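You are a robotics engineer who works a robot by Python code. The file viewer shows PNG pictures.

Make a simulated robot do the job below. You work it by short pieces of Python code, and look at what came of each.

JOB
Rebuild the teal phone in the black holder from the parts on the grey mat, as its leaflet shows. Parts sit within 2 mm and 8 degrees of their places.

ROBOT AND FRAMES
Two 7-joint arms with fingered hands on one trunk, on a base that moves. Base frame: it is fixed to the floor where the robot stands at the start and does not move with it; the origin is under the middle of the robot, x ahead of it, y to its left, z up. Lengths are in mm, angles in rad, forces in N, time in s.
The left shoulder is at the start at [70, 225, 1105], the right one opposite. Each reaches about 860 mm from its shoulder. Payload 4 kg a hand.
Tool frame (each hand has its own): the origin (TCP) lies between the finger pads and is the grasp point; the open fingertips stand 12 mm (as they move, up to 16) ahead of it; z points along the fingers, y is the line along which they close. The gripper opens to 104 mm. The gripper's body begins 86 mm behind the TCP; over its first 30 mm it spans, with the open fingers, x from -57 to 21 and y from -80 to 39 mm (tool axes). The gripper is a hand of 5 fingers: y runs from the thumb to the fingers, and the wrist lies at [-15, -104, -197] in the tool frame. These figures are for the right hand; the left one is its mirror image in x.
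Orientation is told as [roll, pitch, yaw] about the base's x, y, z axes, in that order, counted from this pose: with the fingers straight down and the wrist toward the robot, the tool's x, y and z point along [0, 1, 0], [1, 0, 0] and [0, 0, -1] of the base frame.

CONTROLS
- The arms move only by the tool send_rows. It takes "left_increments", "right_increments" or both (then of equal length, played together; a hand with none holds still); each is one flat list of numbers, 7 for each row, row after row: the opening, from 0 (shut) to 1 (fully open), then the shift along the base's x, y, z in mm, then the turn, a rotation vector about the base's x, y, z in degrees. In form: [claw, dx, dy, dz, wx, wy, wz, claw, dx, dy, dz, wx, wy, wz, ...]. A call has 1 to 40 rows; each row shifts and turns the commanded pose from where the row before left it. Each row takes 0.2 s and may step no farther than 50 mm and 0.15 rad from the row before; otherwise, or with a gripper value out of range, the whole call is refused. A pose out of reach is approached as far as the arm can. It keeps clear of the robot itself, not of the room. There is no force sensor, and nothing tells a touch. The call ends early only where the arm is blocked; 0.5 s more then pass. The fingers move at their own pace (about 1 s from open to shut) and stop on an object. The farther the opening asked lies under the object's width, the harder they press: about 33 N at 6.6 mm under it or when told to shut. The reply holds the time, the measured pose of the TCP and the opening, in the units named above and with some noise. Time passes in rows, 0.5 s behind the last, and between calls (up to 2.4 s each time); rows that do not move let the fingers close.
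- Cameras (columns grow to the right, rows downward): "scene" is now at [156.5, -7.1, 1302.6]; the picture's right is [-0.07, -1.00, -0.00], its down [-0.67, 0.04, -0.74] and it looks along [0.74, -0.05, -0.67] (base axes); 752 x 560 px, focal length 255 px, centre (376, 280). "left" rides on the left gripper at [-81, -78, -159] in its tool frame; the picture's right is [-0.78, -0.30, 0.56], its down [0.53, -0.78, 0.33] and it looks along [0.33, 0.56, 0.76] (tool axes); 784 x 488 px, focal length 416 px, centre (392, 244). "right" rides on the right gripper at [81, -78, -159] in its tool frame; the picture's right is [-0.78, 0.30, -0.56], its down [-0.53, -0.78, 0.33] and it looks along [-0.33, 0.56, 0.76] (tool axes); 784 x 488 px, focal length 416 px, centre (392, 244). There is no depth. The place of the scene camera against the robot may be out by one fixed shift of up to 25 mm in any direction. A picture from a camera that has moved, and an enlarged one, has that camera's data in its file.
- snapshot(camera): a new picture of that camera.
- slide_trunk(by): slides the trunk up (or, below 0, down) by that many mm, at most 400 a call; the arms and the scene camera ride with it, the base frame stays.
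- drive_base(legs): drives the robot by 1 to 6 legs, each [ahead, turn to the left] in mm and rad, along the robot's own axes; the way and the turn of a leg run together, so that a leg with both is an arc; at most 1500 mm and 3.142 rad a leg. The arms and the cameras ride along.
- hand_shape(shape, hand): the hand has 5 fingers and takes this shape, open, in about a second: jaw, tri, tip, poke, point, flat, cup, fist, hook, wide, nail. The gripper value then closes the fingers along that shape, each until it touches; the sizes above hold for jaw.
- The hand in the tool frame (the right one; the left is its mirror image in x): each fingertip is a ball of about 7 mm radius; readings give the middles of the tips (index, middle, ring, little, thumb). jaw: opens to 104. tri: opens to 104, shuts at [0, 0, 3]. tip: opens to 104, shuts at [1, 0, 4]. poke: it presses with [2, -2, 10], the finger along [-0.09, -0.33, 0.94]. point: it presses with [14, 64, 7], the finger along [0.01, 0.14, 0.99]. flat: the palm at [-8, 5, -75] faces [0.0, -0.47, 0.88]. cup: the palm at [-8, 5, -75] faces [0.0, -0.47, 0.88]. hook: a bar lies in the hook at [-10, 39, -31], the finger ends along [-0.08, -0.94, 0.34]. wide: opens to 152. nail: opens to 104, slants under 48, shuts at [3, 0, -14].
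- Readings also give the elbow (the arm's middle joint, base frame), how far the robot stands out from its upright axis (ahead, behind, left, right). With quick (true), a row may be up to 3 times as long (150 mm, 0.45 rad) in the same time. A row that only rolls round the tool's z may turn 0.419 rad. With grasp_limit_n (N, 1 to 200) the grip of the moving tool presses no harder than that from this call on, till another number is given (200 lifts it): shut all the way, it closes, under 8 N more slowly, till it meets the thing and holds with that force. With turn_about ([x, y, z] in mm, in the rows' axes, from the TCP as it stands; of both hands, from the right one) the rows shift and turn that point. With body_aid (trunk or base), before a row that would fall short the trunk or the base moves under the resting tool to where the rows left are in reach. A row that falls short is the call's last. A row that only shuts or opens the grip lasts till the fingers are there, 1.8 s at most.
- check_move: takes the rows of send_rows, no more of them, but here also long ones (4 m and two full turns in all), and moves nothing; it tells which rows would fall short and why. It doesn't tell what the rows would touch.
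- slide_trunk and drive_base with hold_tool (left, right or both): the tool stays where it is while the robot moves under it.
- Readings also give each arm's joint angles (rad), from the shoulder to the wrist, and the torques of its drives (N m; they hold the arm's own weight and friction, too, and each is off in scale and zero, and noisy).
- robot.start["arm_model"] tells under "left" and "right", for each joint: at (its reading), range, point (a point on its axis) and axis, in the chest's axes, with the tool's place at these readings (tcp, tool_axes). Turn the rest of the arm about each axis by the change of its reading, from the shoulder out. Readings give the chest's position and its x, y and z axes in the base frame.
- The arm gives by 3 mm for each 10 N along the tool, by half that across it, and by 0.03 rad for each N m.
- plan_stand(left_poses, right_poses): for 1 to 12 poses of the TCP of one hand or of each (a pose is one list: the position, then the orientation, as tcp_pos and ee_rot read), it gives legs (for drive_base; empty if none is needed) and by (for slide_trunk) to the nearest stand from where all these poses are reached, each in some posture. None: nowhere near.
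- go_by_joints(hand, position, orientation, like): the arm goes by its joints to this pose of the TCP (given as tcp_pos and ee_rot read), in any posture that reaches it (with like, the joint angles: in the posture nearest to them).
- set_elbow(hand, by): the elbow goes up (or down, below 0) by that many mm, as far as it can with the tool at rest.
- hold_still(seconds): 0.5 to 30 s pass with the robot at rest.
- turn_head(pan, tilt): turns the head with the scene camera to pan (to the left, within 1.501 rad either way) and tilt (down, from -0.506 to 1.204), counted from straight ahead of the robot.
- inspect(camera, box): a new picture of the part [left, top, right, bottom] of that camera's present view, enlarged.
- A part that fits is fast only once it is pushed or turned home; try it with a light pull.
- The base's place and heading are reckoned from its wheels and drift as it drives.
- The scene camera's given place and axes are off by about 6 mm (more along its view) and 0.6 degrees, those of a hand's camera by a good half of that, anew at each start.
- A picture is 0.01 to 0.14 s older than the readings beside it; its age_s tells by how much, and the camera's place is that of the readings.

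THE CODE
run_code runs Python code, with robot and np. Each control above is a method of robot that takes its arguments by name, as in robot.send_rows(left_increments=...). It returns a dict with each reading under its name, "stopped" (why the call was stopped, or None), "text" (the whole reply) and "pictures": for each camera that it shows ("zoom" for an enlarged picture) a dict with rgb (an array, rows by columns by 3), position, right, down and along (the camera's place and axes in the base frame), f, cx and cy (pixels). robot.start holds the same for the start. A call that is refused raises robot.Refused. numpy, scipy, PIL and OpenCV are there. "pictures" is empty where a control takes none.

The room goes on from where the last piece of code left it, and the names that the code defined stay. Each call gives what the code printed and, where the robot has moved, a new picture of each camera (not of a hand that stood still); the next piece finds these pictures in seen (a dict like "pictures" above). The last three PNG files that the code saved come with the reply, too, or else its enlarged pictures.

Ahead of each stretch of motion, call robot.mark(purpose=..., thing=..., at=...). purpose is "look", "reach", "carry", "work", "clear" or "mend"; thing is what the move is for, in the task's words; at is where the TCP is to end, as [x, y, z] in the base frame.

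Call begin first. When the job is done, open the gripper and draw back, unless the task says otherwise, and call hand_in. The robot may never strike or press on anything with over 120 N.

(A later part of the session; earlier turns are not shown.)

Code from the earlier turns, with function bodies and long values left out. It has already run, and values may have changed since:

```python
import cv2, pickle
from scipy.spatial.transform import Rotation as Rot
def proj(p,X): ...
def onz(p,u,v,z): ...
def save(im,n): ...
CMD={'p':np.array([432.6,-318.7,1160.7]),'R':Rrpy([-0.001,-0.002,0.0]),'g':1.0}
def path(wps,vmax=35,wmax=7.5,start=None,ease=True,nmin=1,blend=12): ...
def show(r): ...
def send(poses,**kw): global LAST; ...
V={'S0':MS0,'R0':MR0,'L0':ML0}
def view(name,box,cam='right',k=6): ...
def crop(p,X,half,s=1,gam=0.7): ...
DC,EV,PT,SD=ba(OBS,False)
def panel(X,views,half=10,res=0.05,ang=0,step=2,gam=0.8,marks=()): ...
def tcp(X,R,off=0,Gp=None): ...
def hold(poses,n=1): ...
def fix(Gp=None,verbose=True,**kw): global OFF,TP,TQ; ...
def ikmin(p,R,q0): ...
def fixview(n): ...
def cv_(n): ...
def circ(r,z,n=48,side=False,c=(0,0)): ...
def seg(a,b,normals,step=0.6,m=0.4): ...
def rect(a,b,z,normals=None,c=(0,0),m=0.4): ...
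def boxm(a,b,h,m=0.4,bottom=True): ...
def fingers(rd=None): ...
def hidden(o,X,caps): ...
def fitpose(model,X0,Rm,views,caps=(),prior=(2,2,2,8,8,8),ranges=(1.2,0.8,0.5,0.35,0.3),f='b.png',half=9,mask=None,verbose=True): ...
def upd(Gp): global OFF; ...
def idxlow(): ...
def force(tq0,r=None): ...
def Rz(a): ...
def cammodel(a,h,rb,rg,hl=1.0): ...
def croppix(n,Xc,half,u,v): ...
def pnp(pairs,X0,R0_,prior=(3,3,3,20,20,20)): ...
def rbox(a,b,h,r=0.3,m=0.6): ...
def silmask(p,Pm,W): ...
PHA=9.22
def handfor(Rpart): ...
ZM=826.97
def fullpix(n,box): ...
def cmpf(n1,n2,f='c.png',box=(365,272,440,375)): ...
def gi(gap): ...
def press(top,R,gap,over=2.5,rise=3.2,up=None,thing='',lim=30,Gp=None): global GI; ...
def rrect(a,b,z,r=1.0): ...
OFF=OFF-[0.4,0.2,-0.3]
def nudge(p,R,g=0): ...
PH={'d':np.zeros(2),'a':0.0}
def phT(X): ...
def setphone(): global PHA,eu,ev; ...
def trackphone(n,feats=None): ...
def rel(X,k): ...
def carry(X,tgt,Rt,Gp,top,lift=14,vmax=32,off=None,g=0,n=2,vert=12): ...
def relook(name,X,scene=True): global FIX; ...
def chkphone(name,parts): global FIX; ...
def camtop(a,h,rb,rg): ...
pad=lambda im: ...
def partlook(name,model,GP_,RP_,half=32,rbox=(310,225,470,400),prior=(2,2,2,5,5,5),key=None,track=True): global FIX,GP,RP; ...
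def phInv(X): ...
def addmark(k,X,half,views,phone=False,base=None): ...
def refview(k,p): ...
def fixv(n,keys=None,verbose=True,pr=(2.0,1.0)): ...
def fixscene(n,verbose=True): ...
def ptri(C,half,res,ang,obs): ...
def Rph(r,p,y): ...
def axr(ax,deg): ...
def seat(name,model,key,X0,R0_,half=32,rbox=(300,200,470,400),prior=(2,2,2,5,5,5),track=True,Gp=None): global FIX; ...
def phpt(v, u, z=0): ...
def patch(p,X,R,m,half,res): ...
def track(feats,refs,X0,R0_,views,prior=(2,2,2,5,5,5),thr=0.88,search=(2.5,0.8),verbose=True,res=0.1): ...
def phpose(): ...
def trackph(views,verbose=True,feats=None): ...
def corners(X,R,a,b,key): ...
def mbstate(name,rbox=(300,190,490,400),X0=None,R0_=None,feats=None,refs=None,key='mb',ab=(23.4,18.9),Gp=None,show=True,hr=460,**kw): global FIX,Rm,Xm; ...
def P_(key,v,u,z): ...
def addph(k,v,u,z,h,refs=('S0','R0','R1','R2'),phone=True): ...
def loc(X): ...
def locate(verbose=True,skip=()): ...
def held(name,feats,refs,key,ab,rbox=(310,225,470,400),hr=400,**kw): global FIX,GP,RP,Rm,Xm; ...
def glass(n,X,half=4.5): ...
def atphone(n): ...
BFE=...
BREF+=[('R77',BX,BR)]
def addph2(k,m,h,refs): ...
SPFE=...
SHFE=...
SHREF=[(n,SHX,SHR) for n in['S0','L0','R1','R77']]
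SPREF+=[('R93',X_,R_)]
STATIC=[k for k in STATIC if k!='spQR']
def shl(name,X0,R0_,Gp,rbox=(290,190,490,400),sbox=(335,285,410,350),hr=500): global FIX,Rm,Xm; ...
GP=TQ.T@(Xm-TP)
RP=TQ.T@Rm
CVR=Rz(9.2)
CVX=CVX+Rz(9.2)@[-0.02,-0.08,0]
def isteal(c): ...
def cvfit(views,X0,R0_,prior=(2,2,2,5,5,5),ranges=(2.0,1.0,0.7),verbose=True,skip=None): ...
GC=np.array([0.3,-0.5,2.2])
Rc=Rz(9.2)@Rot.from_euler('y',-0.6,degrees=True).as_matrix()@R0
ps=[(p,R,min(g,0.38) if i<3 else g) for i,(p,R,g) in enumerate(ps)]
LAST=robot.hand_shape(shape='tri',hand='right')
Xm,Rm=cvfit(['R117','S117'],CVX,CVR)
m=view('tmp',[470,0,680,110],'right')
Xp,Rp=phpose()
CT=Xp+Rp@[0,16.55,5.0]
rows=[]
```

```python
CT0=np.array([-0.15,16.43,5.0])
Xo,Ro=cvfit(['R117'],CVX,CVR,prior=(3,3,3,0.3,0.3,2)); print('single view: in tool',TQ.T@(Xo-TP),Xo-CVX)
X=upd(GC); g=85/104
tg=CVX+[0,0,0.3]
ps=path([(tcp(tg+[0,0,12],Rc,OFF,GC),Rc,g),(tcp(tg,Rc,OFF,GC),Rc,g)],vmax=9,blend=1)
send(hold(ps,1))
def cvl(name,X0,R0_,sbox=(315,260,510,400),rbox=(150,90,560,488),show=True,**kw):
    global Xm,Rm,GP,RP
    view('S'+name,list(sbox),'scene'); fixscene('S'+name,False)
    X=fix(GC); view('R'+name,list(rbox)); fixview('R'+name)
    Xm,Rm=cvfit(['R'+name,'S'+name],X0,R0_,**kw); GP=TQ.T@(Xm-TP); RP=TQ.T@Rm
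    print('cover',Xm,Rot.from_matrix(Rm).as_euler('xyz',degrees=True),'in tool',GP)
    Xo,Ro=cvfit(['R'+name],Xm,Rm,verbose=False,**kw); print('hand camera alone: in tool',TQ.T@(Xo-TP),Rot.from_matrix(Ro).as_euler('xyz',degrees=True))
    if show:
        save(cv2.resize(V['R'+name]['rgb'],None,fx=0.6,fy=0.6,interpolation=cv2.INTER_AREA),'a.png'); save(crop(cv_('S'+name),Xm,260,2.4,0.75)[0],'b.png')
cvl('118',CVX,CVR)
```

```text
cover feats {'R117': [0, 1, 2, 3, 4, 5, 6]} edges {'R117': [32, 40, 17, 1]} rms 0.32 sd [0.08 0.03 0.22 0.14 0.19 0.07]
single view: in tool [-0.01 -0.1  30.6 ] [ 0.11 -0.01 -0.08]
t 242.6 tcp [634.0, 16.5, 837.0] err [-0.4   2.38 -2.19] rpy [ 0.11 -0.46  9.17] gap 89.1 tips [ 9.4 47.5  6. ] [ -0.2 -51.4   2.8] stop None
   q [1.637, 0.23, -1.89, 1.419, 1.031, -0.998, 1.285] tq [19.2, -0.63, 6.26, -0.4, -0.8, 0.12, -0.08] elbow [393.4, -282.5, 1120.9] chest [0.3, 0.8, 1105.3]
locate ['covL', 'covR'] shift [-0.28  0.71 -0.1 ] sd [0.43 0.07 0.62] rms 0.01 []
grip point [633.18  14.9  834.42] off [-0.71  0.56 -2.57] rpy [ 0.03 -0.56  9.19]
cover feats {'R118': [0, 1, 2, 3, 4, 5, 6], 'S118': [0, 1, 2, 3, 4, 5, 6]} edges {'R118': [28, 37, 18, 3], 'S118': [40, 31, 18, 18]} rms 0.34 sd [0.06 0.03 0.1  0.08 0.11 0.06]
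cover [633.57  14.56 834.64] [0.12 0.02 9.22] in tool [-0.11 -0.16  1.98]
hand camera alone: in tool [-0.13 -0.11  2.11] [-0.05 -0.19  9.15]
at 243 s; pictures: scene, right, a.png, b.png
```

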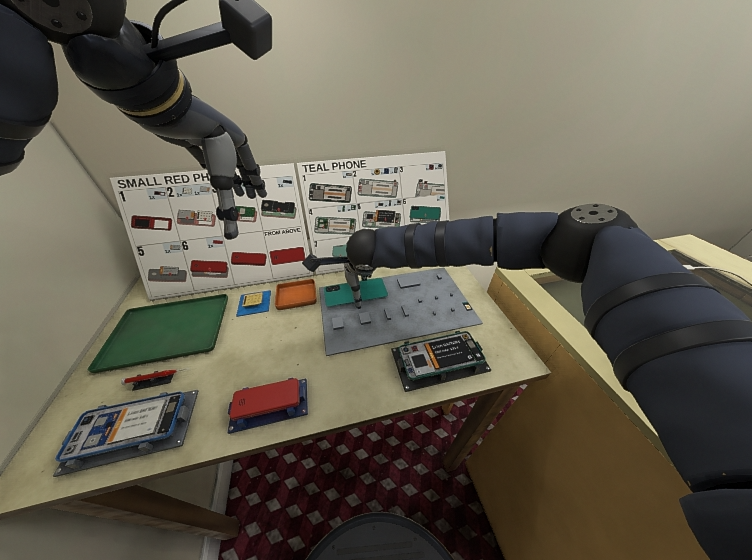

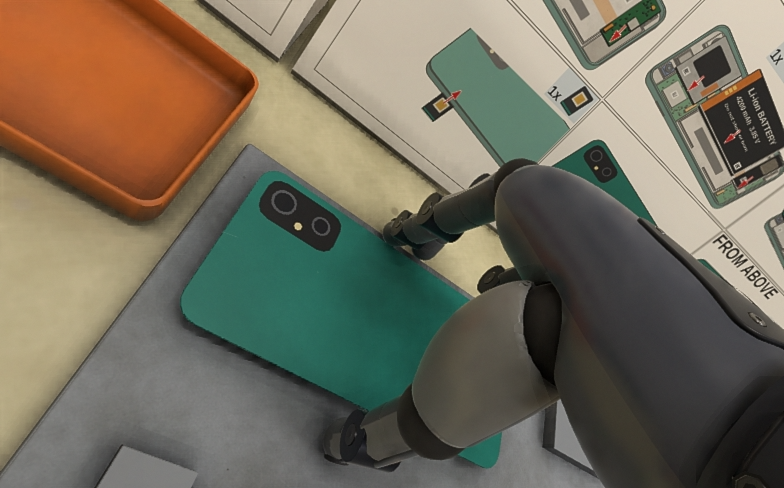

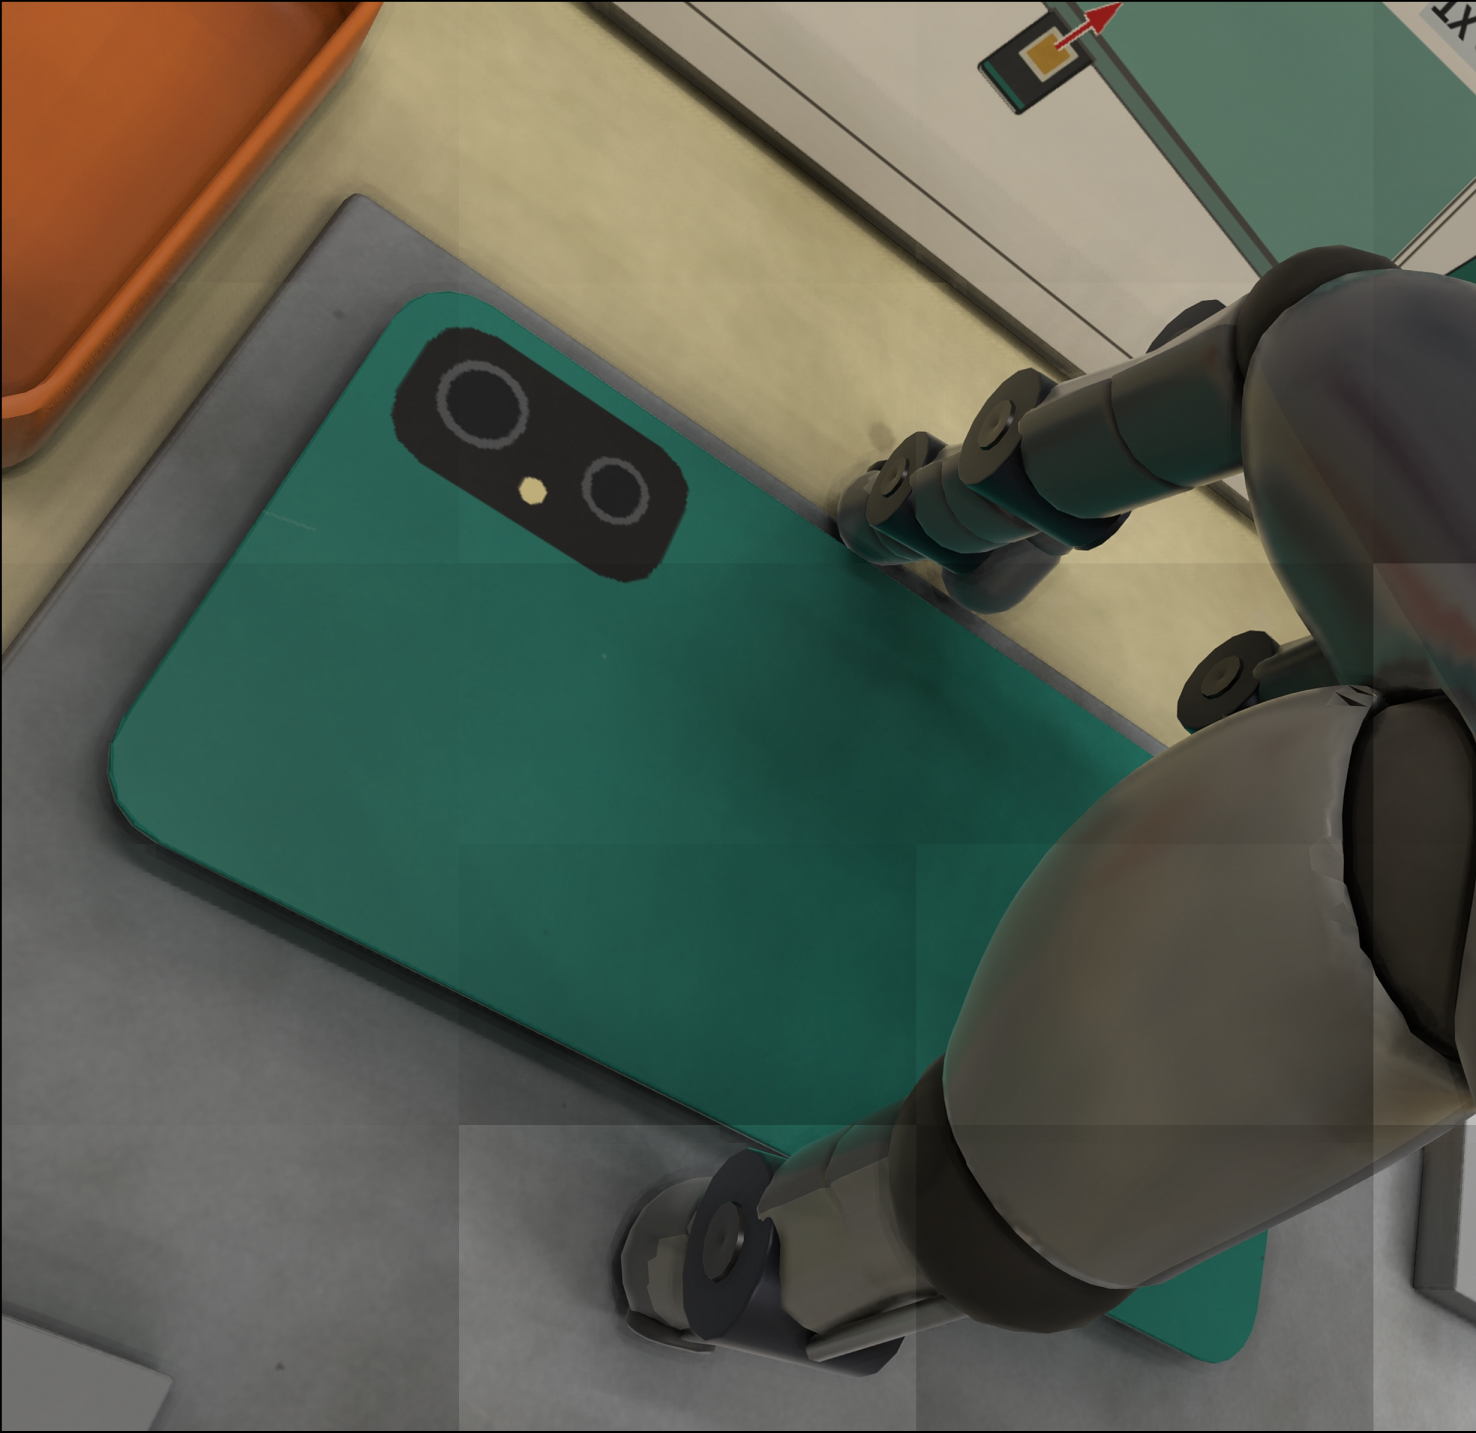

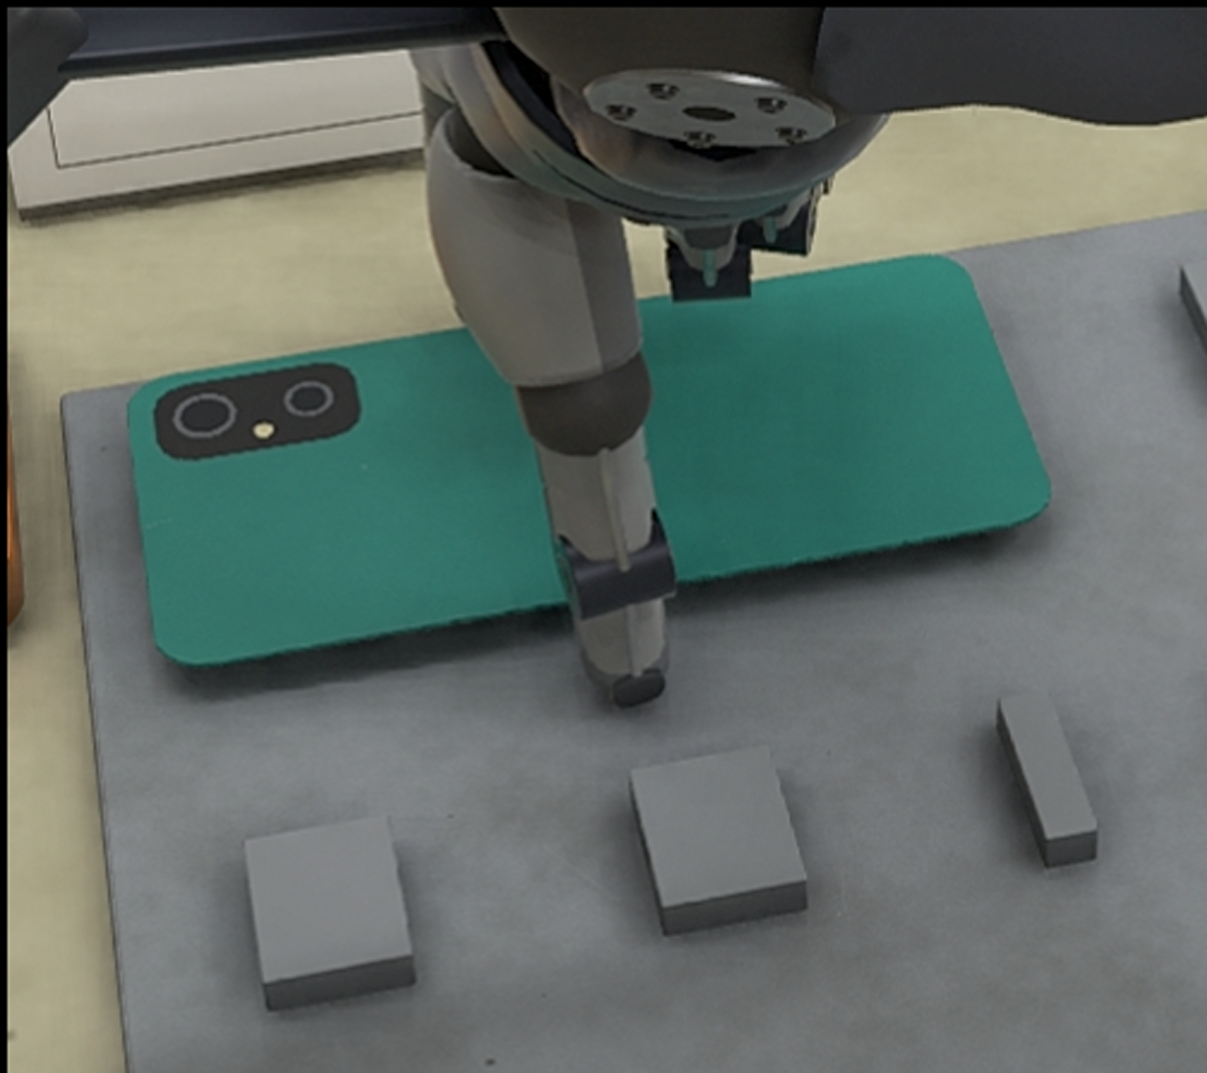

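```python
print(LAST['right_fingertips'],LAST['right_finger_gap'],LAST['right_joint torques'])
for i in range(3):
    r=robot.snapshot(camera='right'); print({k:r[k] for k in r if 'right_finger' in k})
a=crop(cv_('R118'),TP+TQ@[0,48,3],260,3,0.6)[0]; save(a,'a.png')
m=view('L118',[300,150,620,400],'left'); 
p=cv_('L118'); print(proj(p,CVX+Rz(9.2)@[45,0,-3])); save(crop(p,CVX+Rz(9.2)@[10,0,-3],330,2.2,0.7)[0],'b.png')
for px in [(355,195),(1160,745)]:
    X=onz(cv_('R118'),px[0]/0.6,px[1]/0.6,ZM); print(Rz(9.2).T@(X-CVX))
```

```text
[[9.4, 47.5, 6.0], [-9.1, 50.5, 4.3], [-24.4, -6.5, -56.4], [-37.0, -8.5, -62.1], [-0.2, -51.4, 2.8]] 89.1 [19.2, -0.63, 6.26, -0.4, -0.8, 0.12, -0.08]
{}
{}
{}
[[1621.43  174.11]]
[46.28 91.88 -8.03]
[ 46.49 -51.33  -8.03]
at 243 s; pictures: a.png, b.png
```

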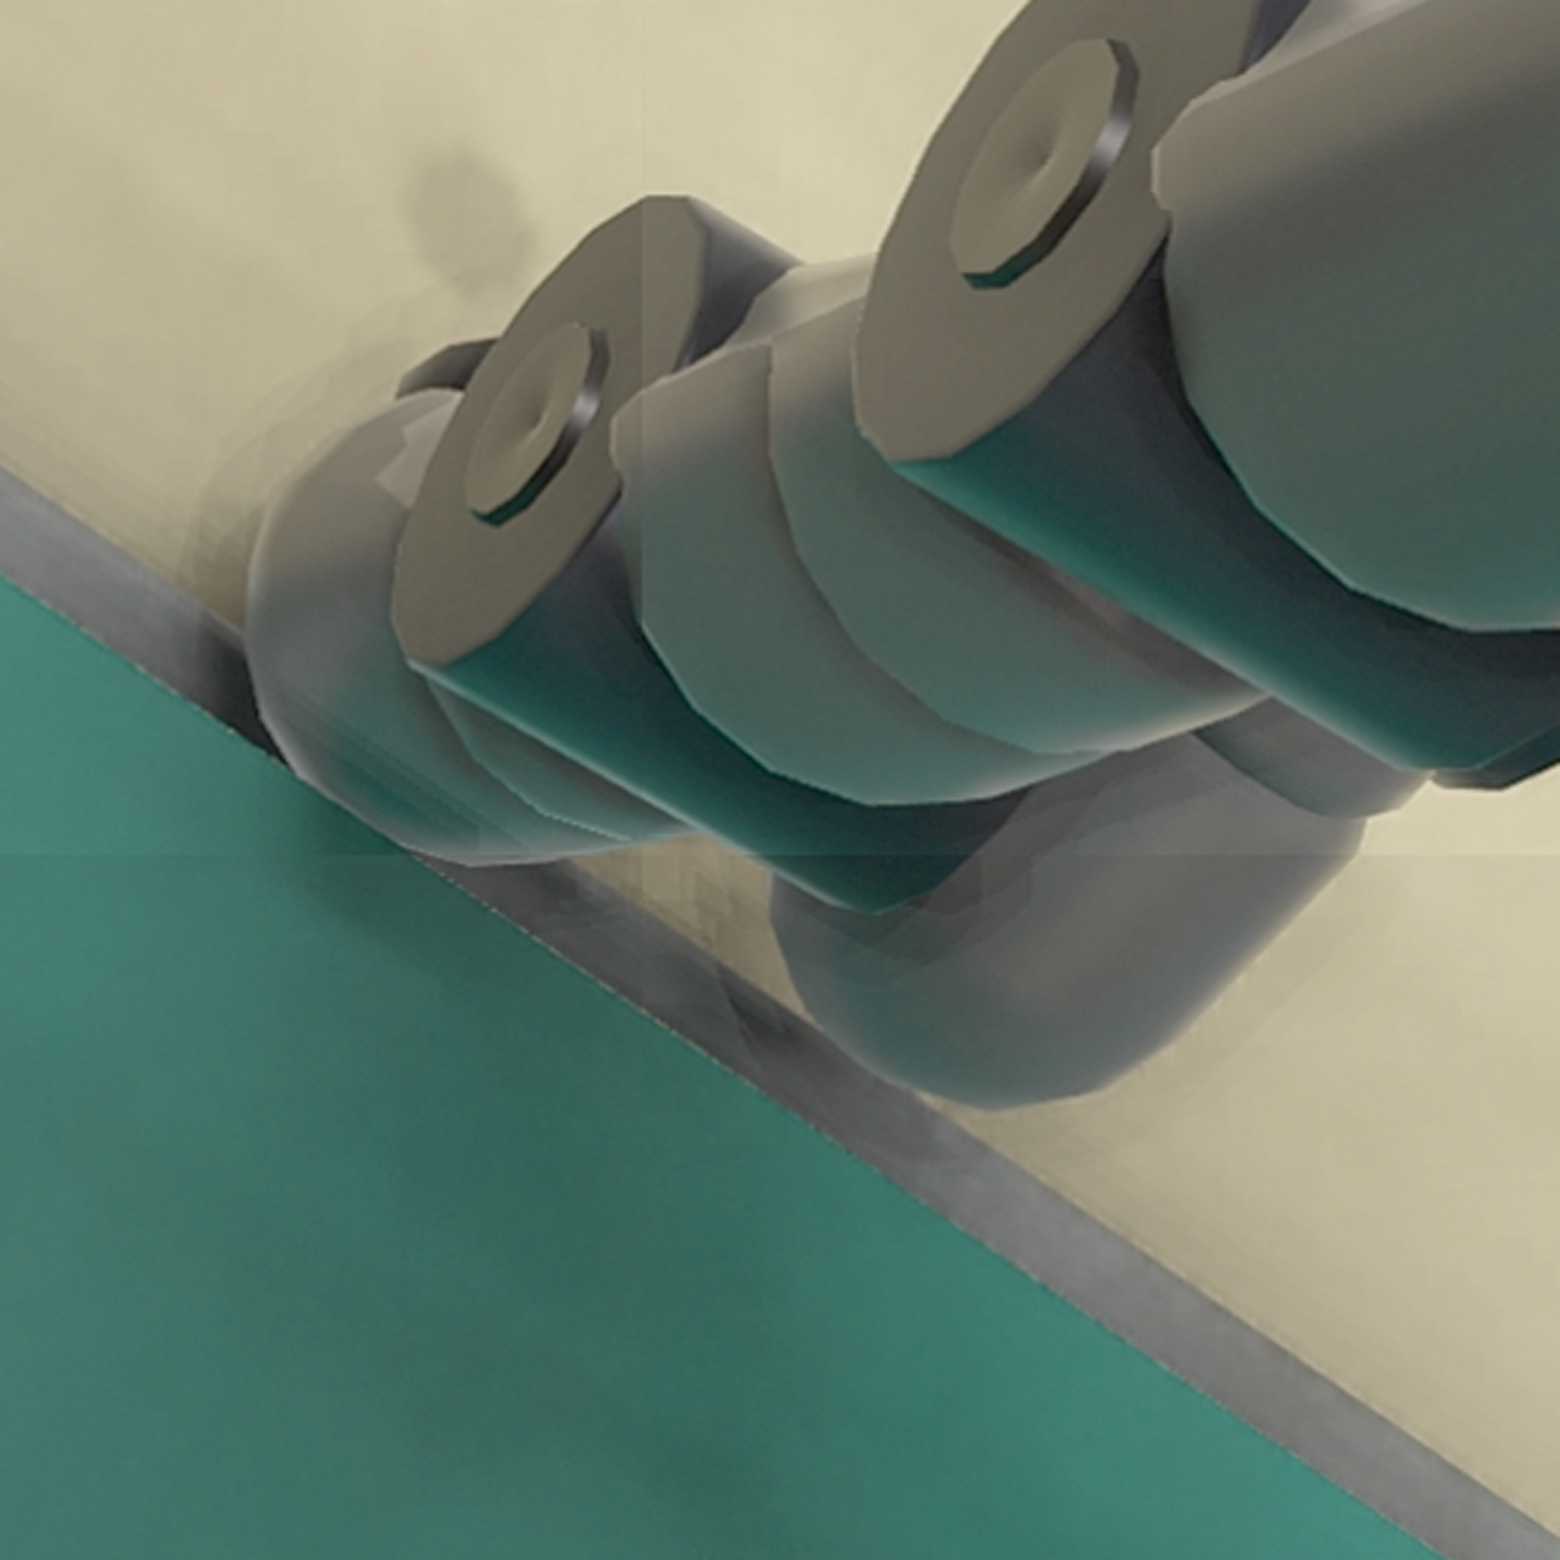

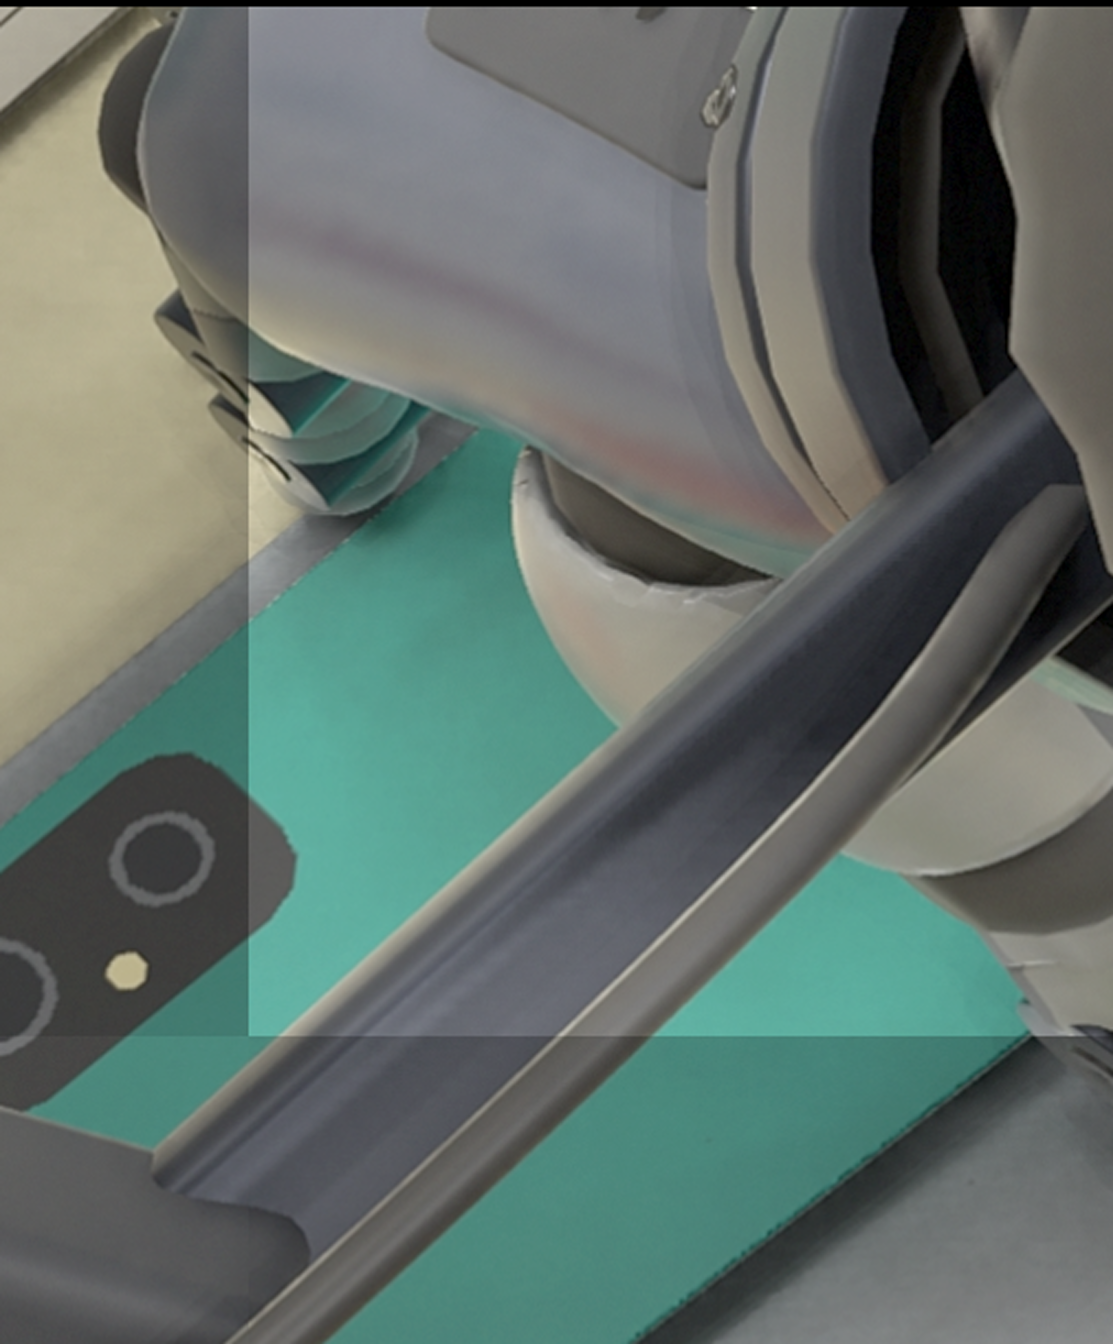

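```python
send([(CMD['p'],Rc,0)],grasp_limit_n=8); print(LAST['right_fingertips'])
FIX=[k for k in STATIC if k not in('covL','covR')]
def cvtool(name,X0,R0_,rbox=(150,90,560,488),**kw):
    """cover in the hand, from the hand camera alone"""
    view('R'+name,list(rbox)); r=LAST
    Xo,Ro=cvfit(['R'+name],X0,R0_,**kw); return Xo,Ro
view('S119',[315,260,510,400],'scene'); fixscene('S119',False)
view('R119',[150,90,560,488]); EV['R119']=EV['R118'].copy()
Xm,Rm=cvfit(['R119','S119'],CVX,CVR); print(Rz(9.2).T@(Xm-CVX),Rot.from_matrix(Rm).as_euler('xyz',degrees=True),'in tool',TQ.T@(Xm-TP))
save(cv2.resize(V['R119']['rgb'],None,fx=0.6,fy=0.6,interpolation=cv2.INTER_AREA),'a.png')
```

```text
t 243.5 tcp [634.0, 16.6, 837.0] err [-0.4   2.48 -2.19] rpy [ 0.   -0.46  9.17] gap 80.3 tips [ 9.6 49.8  4. ] [  0.2 -46.5   2.8] stop None
   q [1.637, 0.23, -1.89, 1.419, 1.031, -0.998, 1.285] tq [19.43, -0.55, 6.33, -0.25, -0.75, 0.05, -0.12] elbow [393.4, -282.5, 1120.9] chest [0.3, 0.8, 1105.3]
[[9.6, 49.8, 4.0], [-9.0, 46.3, 4.0], [-24.4, -6.5, -56.4], [-37.0, -8.5, -62.1], [0.2, -46.5, 2.8]]
cover feats {'R119': [0, 1, 2, 3, 4, 5, 6], 'S119': []} edges {'R119': [25, 36, 18, 0], 'S119': [36, 1, 18, 10]} rms 0.76 sd [0.1  0.04 0.2  0.17 0.17 0.1 ]
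[-2.92 -0.18  1.46] [0.21 1.5  9.61] in tool [-0.27 -3.27  0.13]
at 244 s; pictures: scene, right, a.png
```

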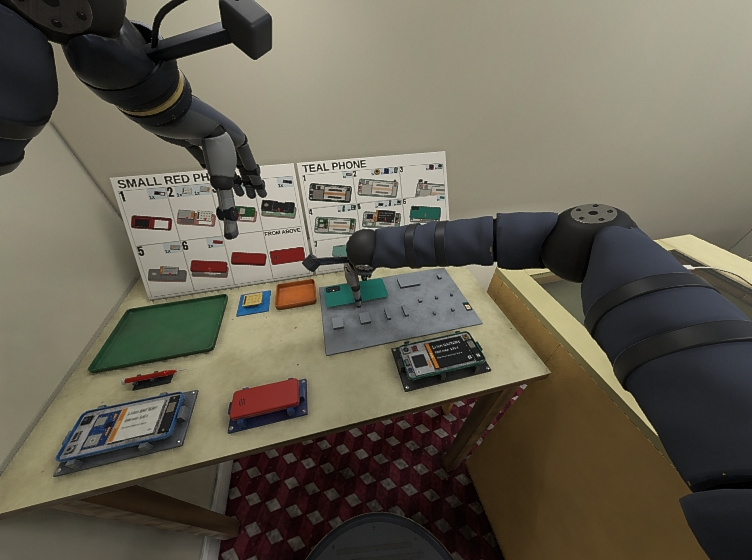

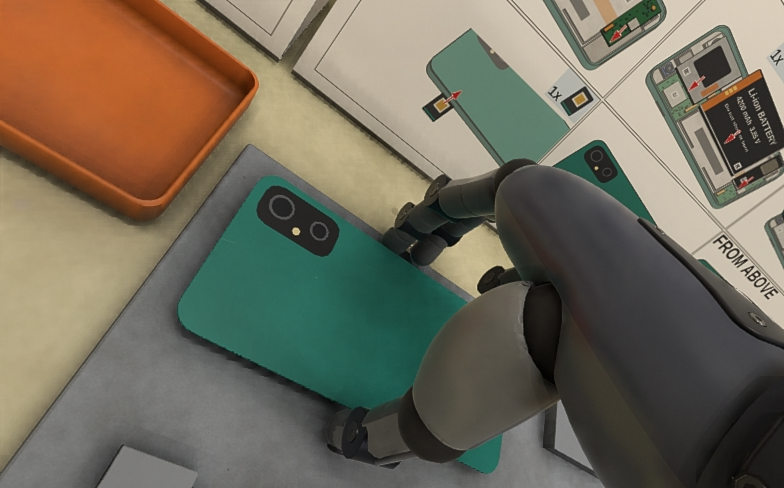

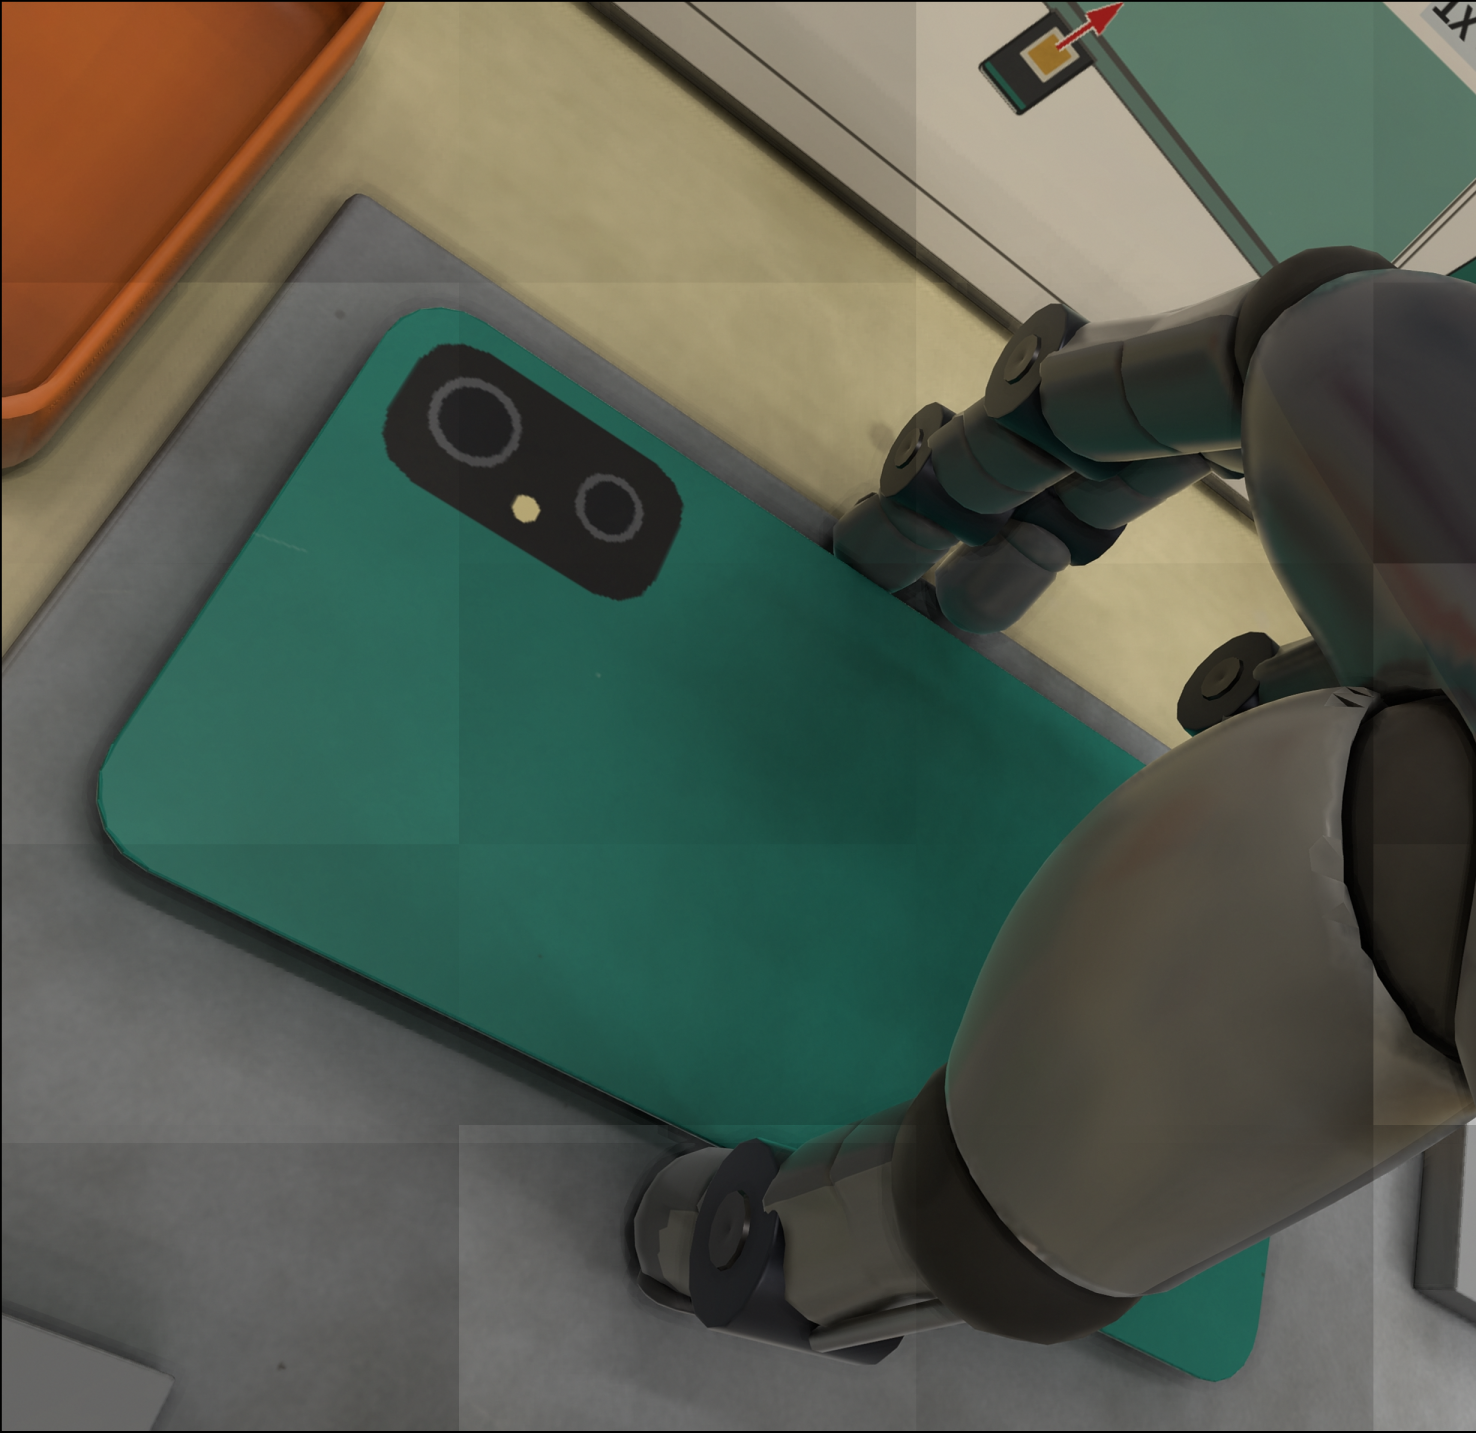

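```python
FIX=[k for k in STATIC if k not in('covL','covR')]
view('S120',[315,260,510,400],'scene'); fixscene('S120',True)
view('R120',[150,90,560,488]); EV['R120']=EV['R118'].copy()
Xm,Rm=cvfit(['R120','S120'],CVX+Rz(9.2)@[-3.5,0,0.5],CVR,ranges=(3,2,1,0.7)); print(Rz(9.2).T@(Xm-CVX),Rot.from_matrix(Rm).as_euler('xyz',degrees=True),'in tool',TQ.T@(Xm-TP))
a=crop(cv_('R120'),TP+TQ@[0,48,3],260,2.6,0.55)[0]; save(a,'a.png')
m=view('L120',[420,130,640,280],'left'); p=cv_('L120'); b=crop(p,CVX+Rz(9.2)@[42,8,-3],170,4,0.6)[0]; save(b,'b.png')
save(crop(cv_('S120'),Xm,260,2.4,0.7)[0],'c.png')
print(robot.check_move(right_increments=[0,0,0,0,0,0,0])['text'])
```

```text
S120 marks ['spot3', 'spot4', 'spot5', 'spot6', 'spot8', 'spot9', 'sim', 'post2', 'scrNR'] x [ 0.04  0.15 -0.17 -0.26  0.02  0.04] rms 0.63
cover feats {'R120': [0, 1, 2, 3, 4, 5, 6], 'S120': [0, 1, 2, 3, 4, 5, 6]} edges {'R120': [26, 36, 18, 3], 'S120': [40, 31, 18, 18]} rms 0.35 sd [0.06 0.03 0.1  0.09 0.11 0.06]
[-2.28 -0.27 -0.3 ] [0.2  0.05 9.55] in tool [-0.35 -2.64  1.9 ]
every row is in reach
right fingertips at the last pose, as now bent (base frame): [[675.0, 29.0, 834.0], [681.0, 13.0, 834.0], [631.0, -11.0, 894.0], [632.0, -23.0, 899.0], [588.0, 7.0, 834.0]]
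at 244 s; pictures: scene, a.png, b.png, c.png
```

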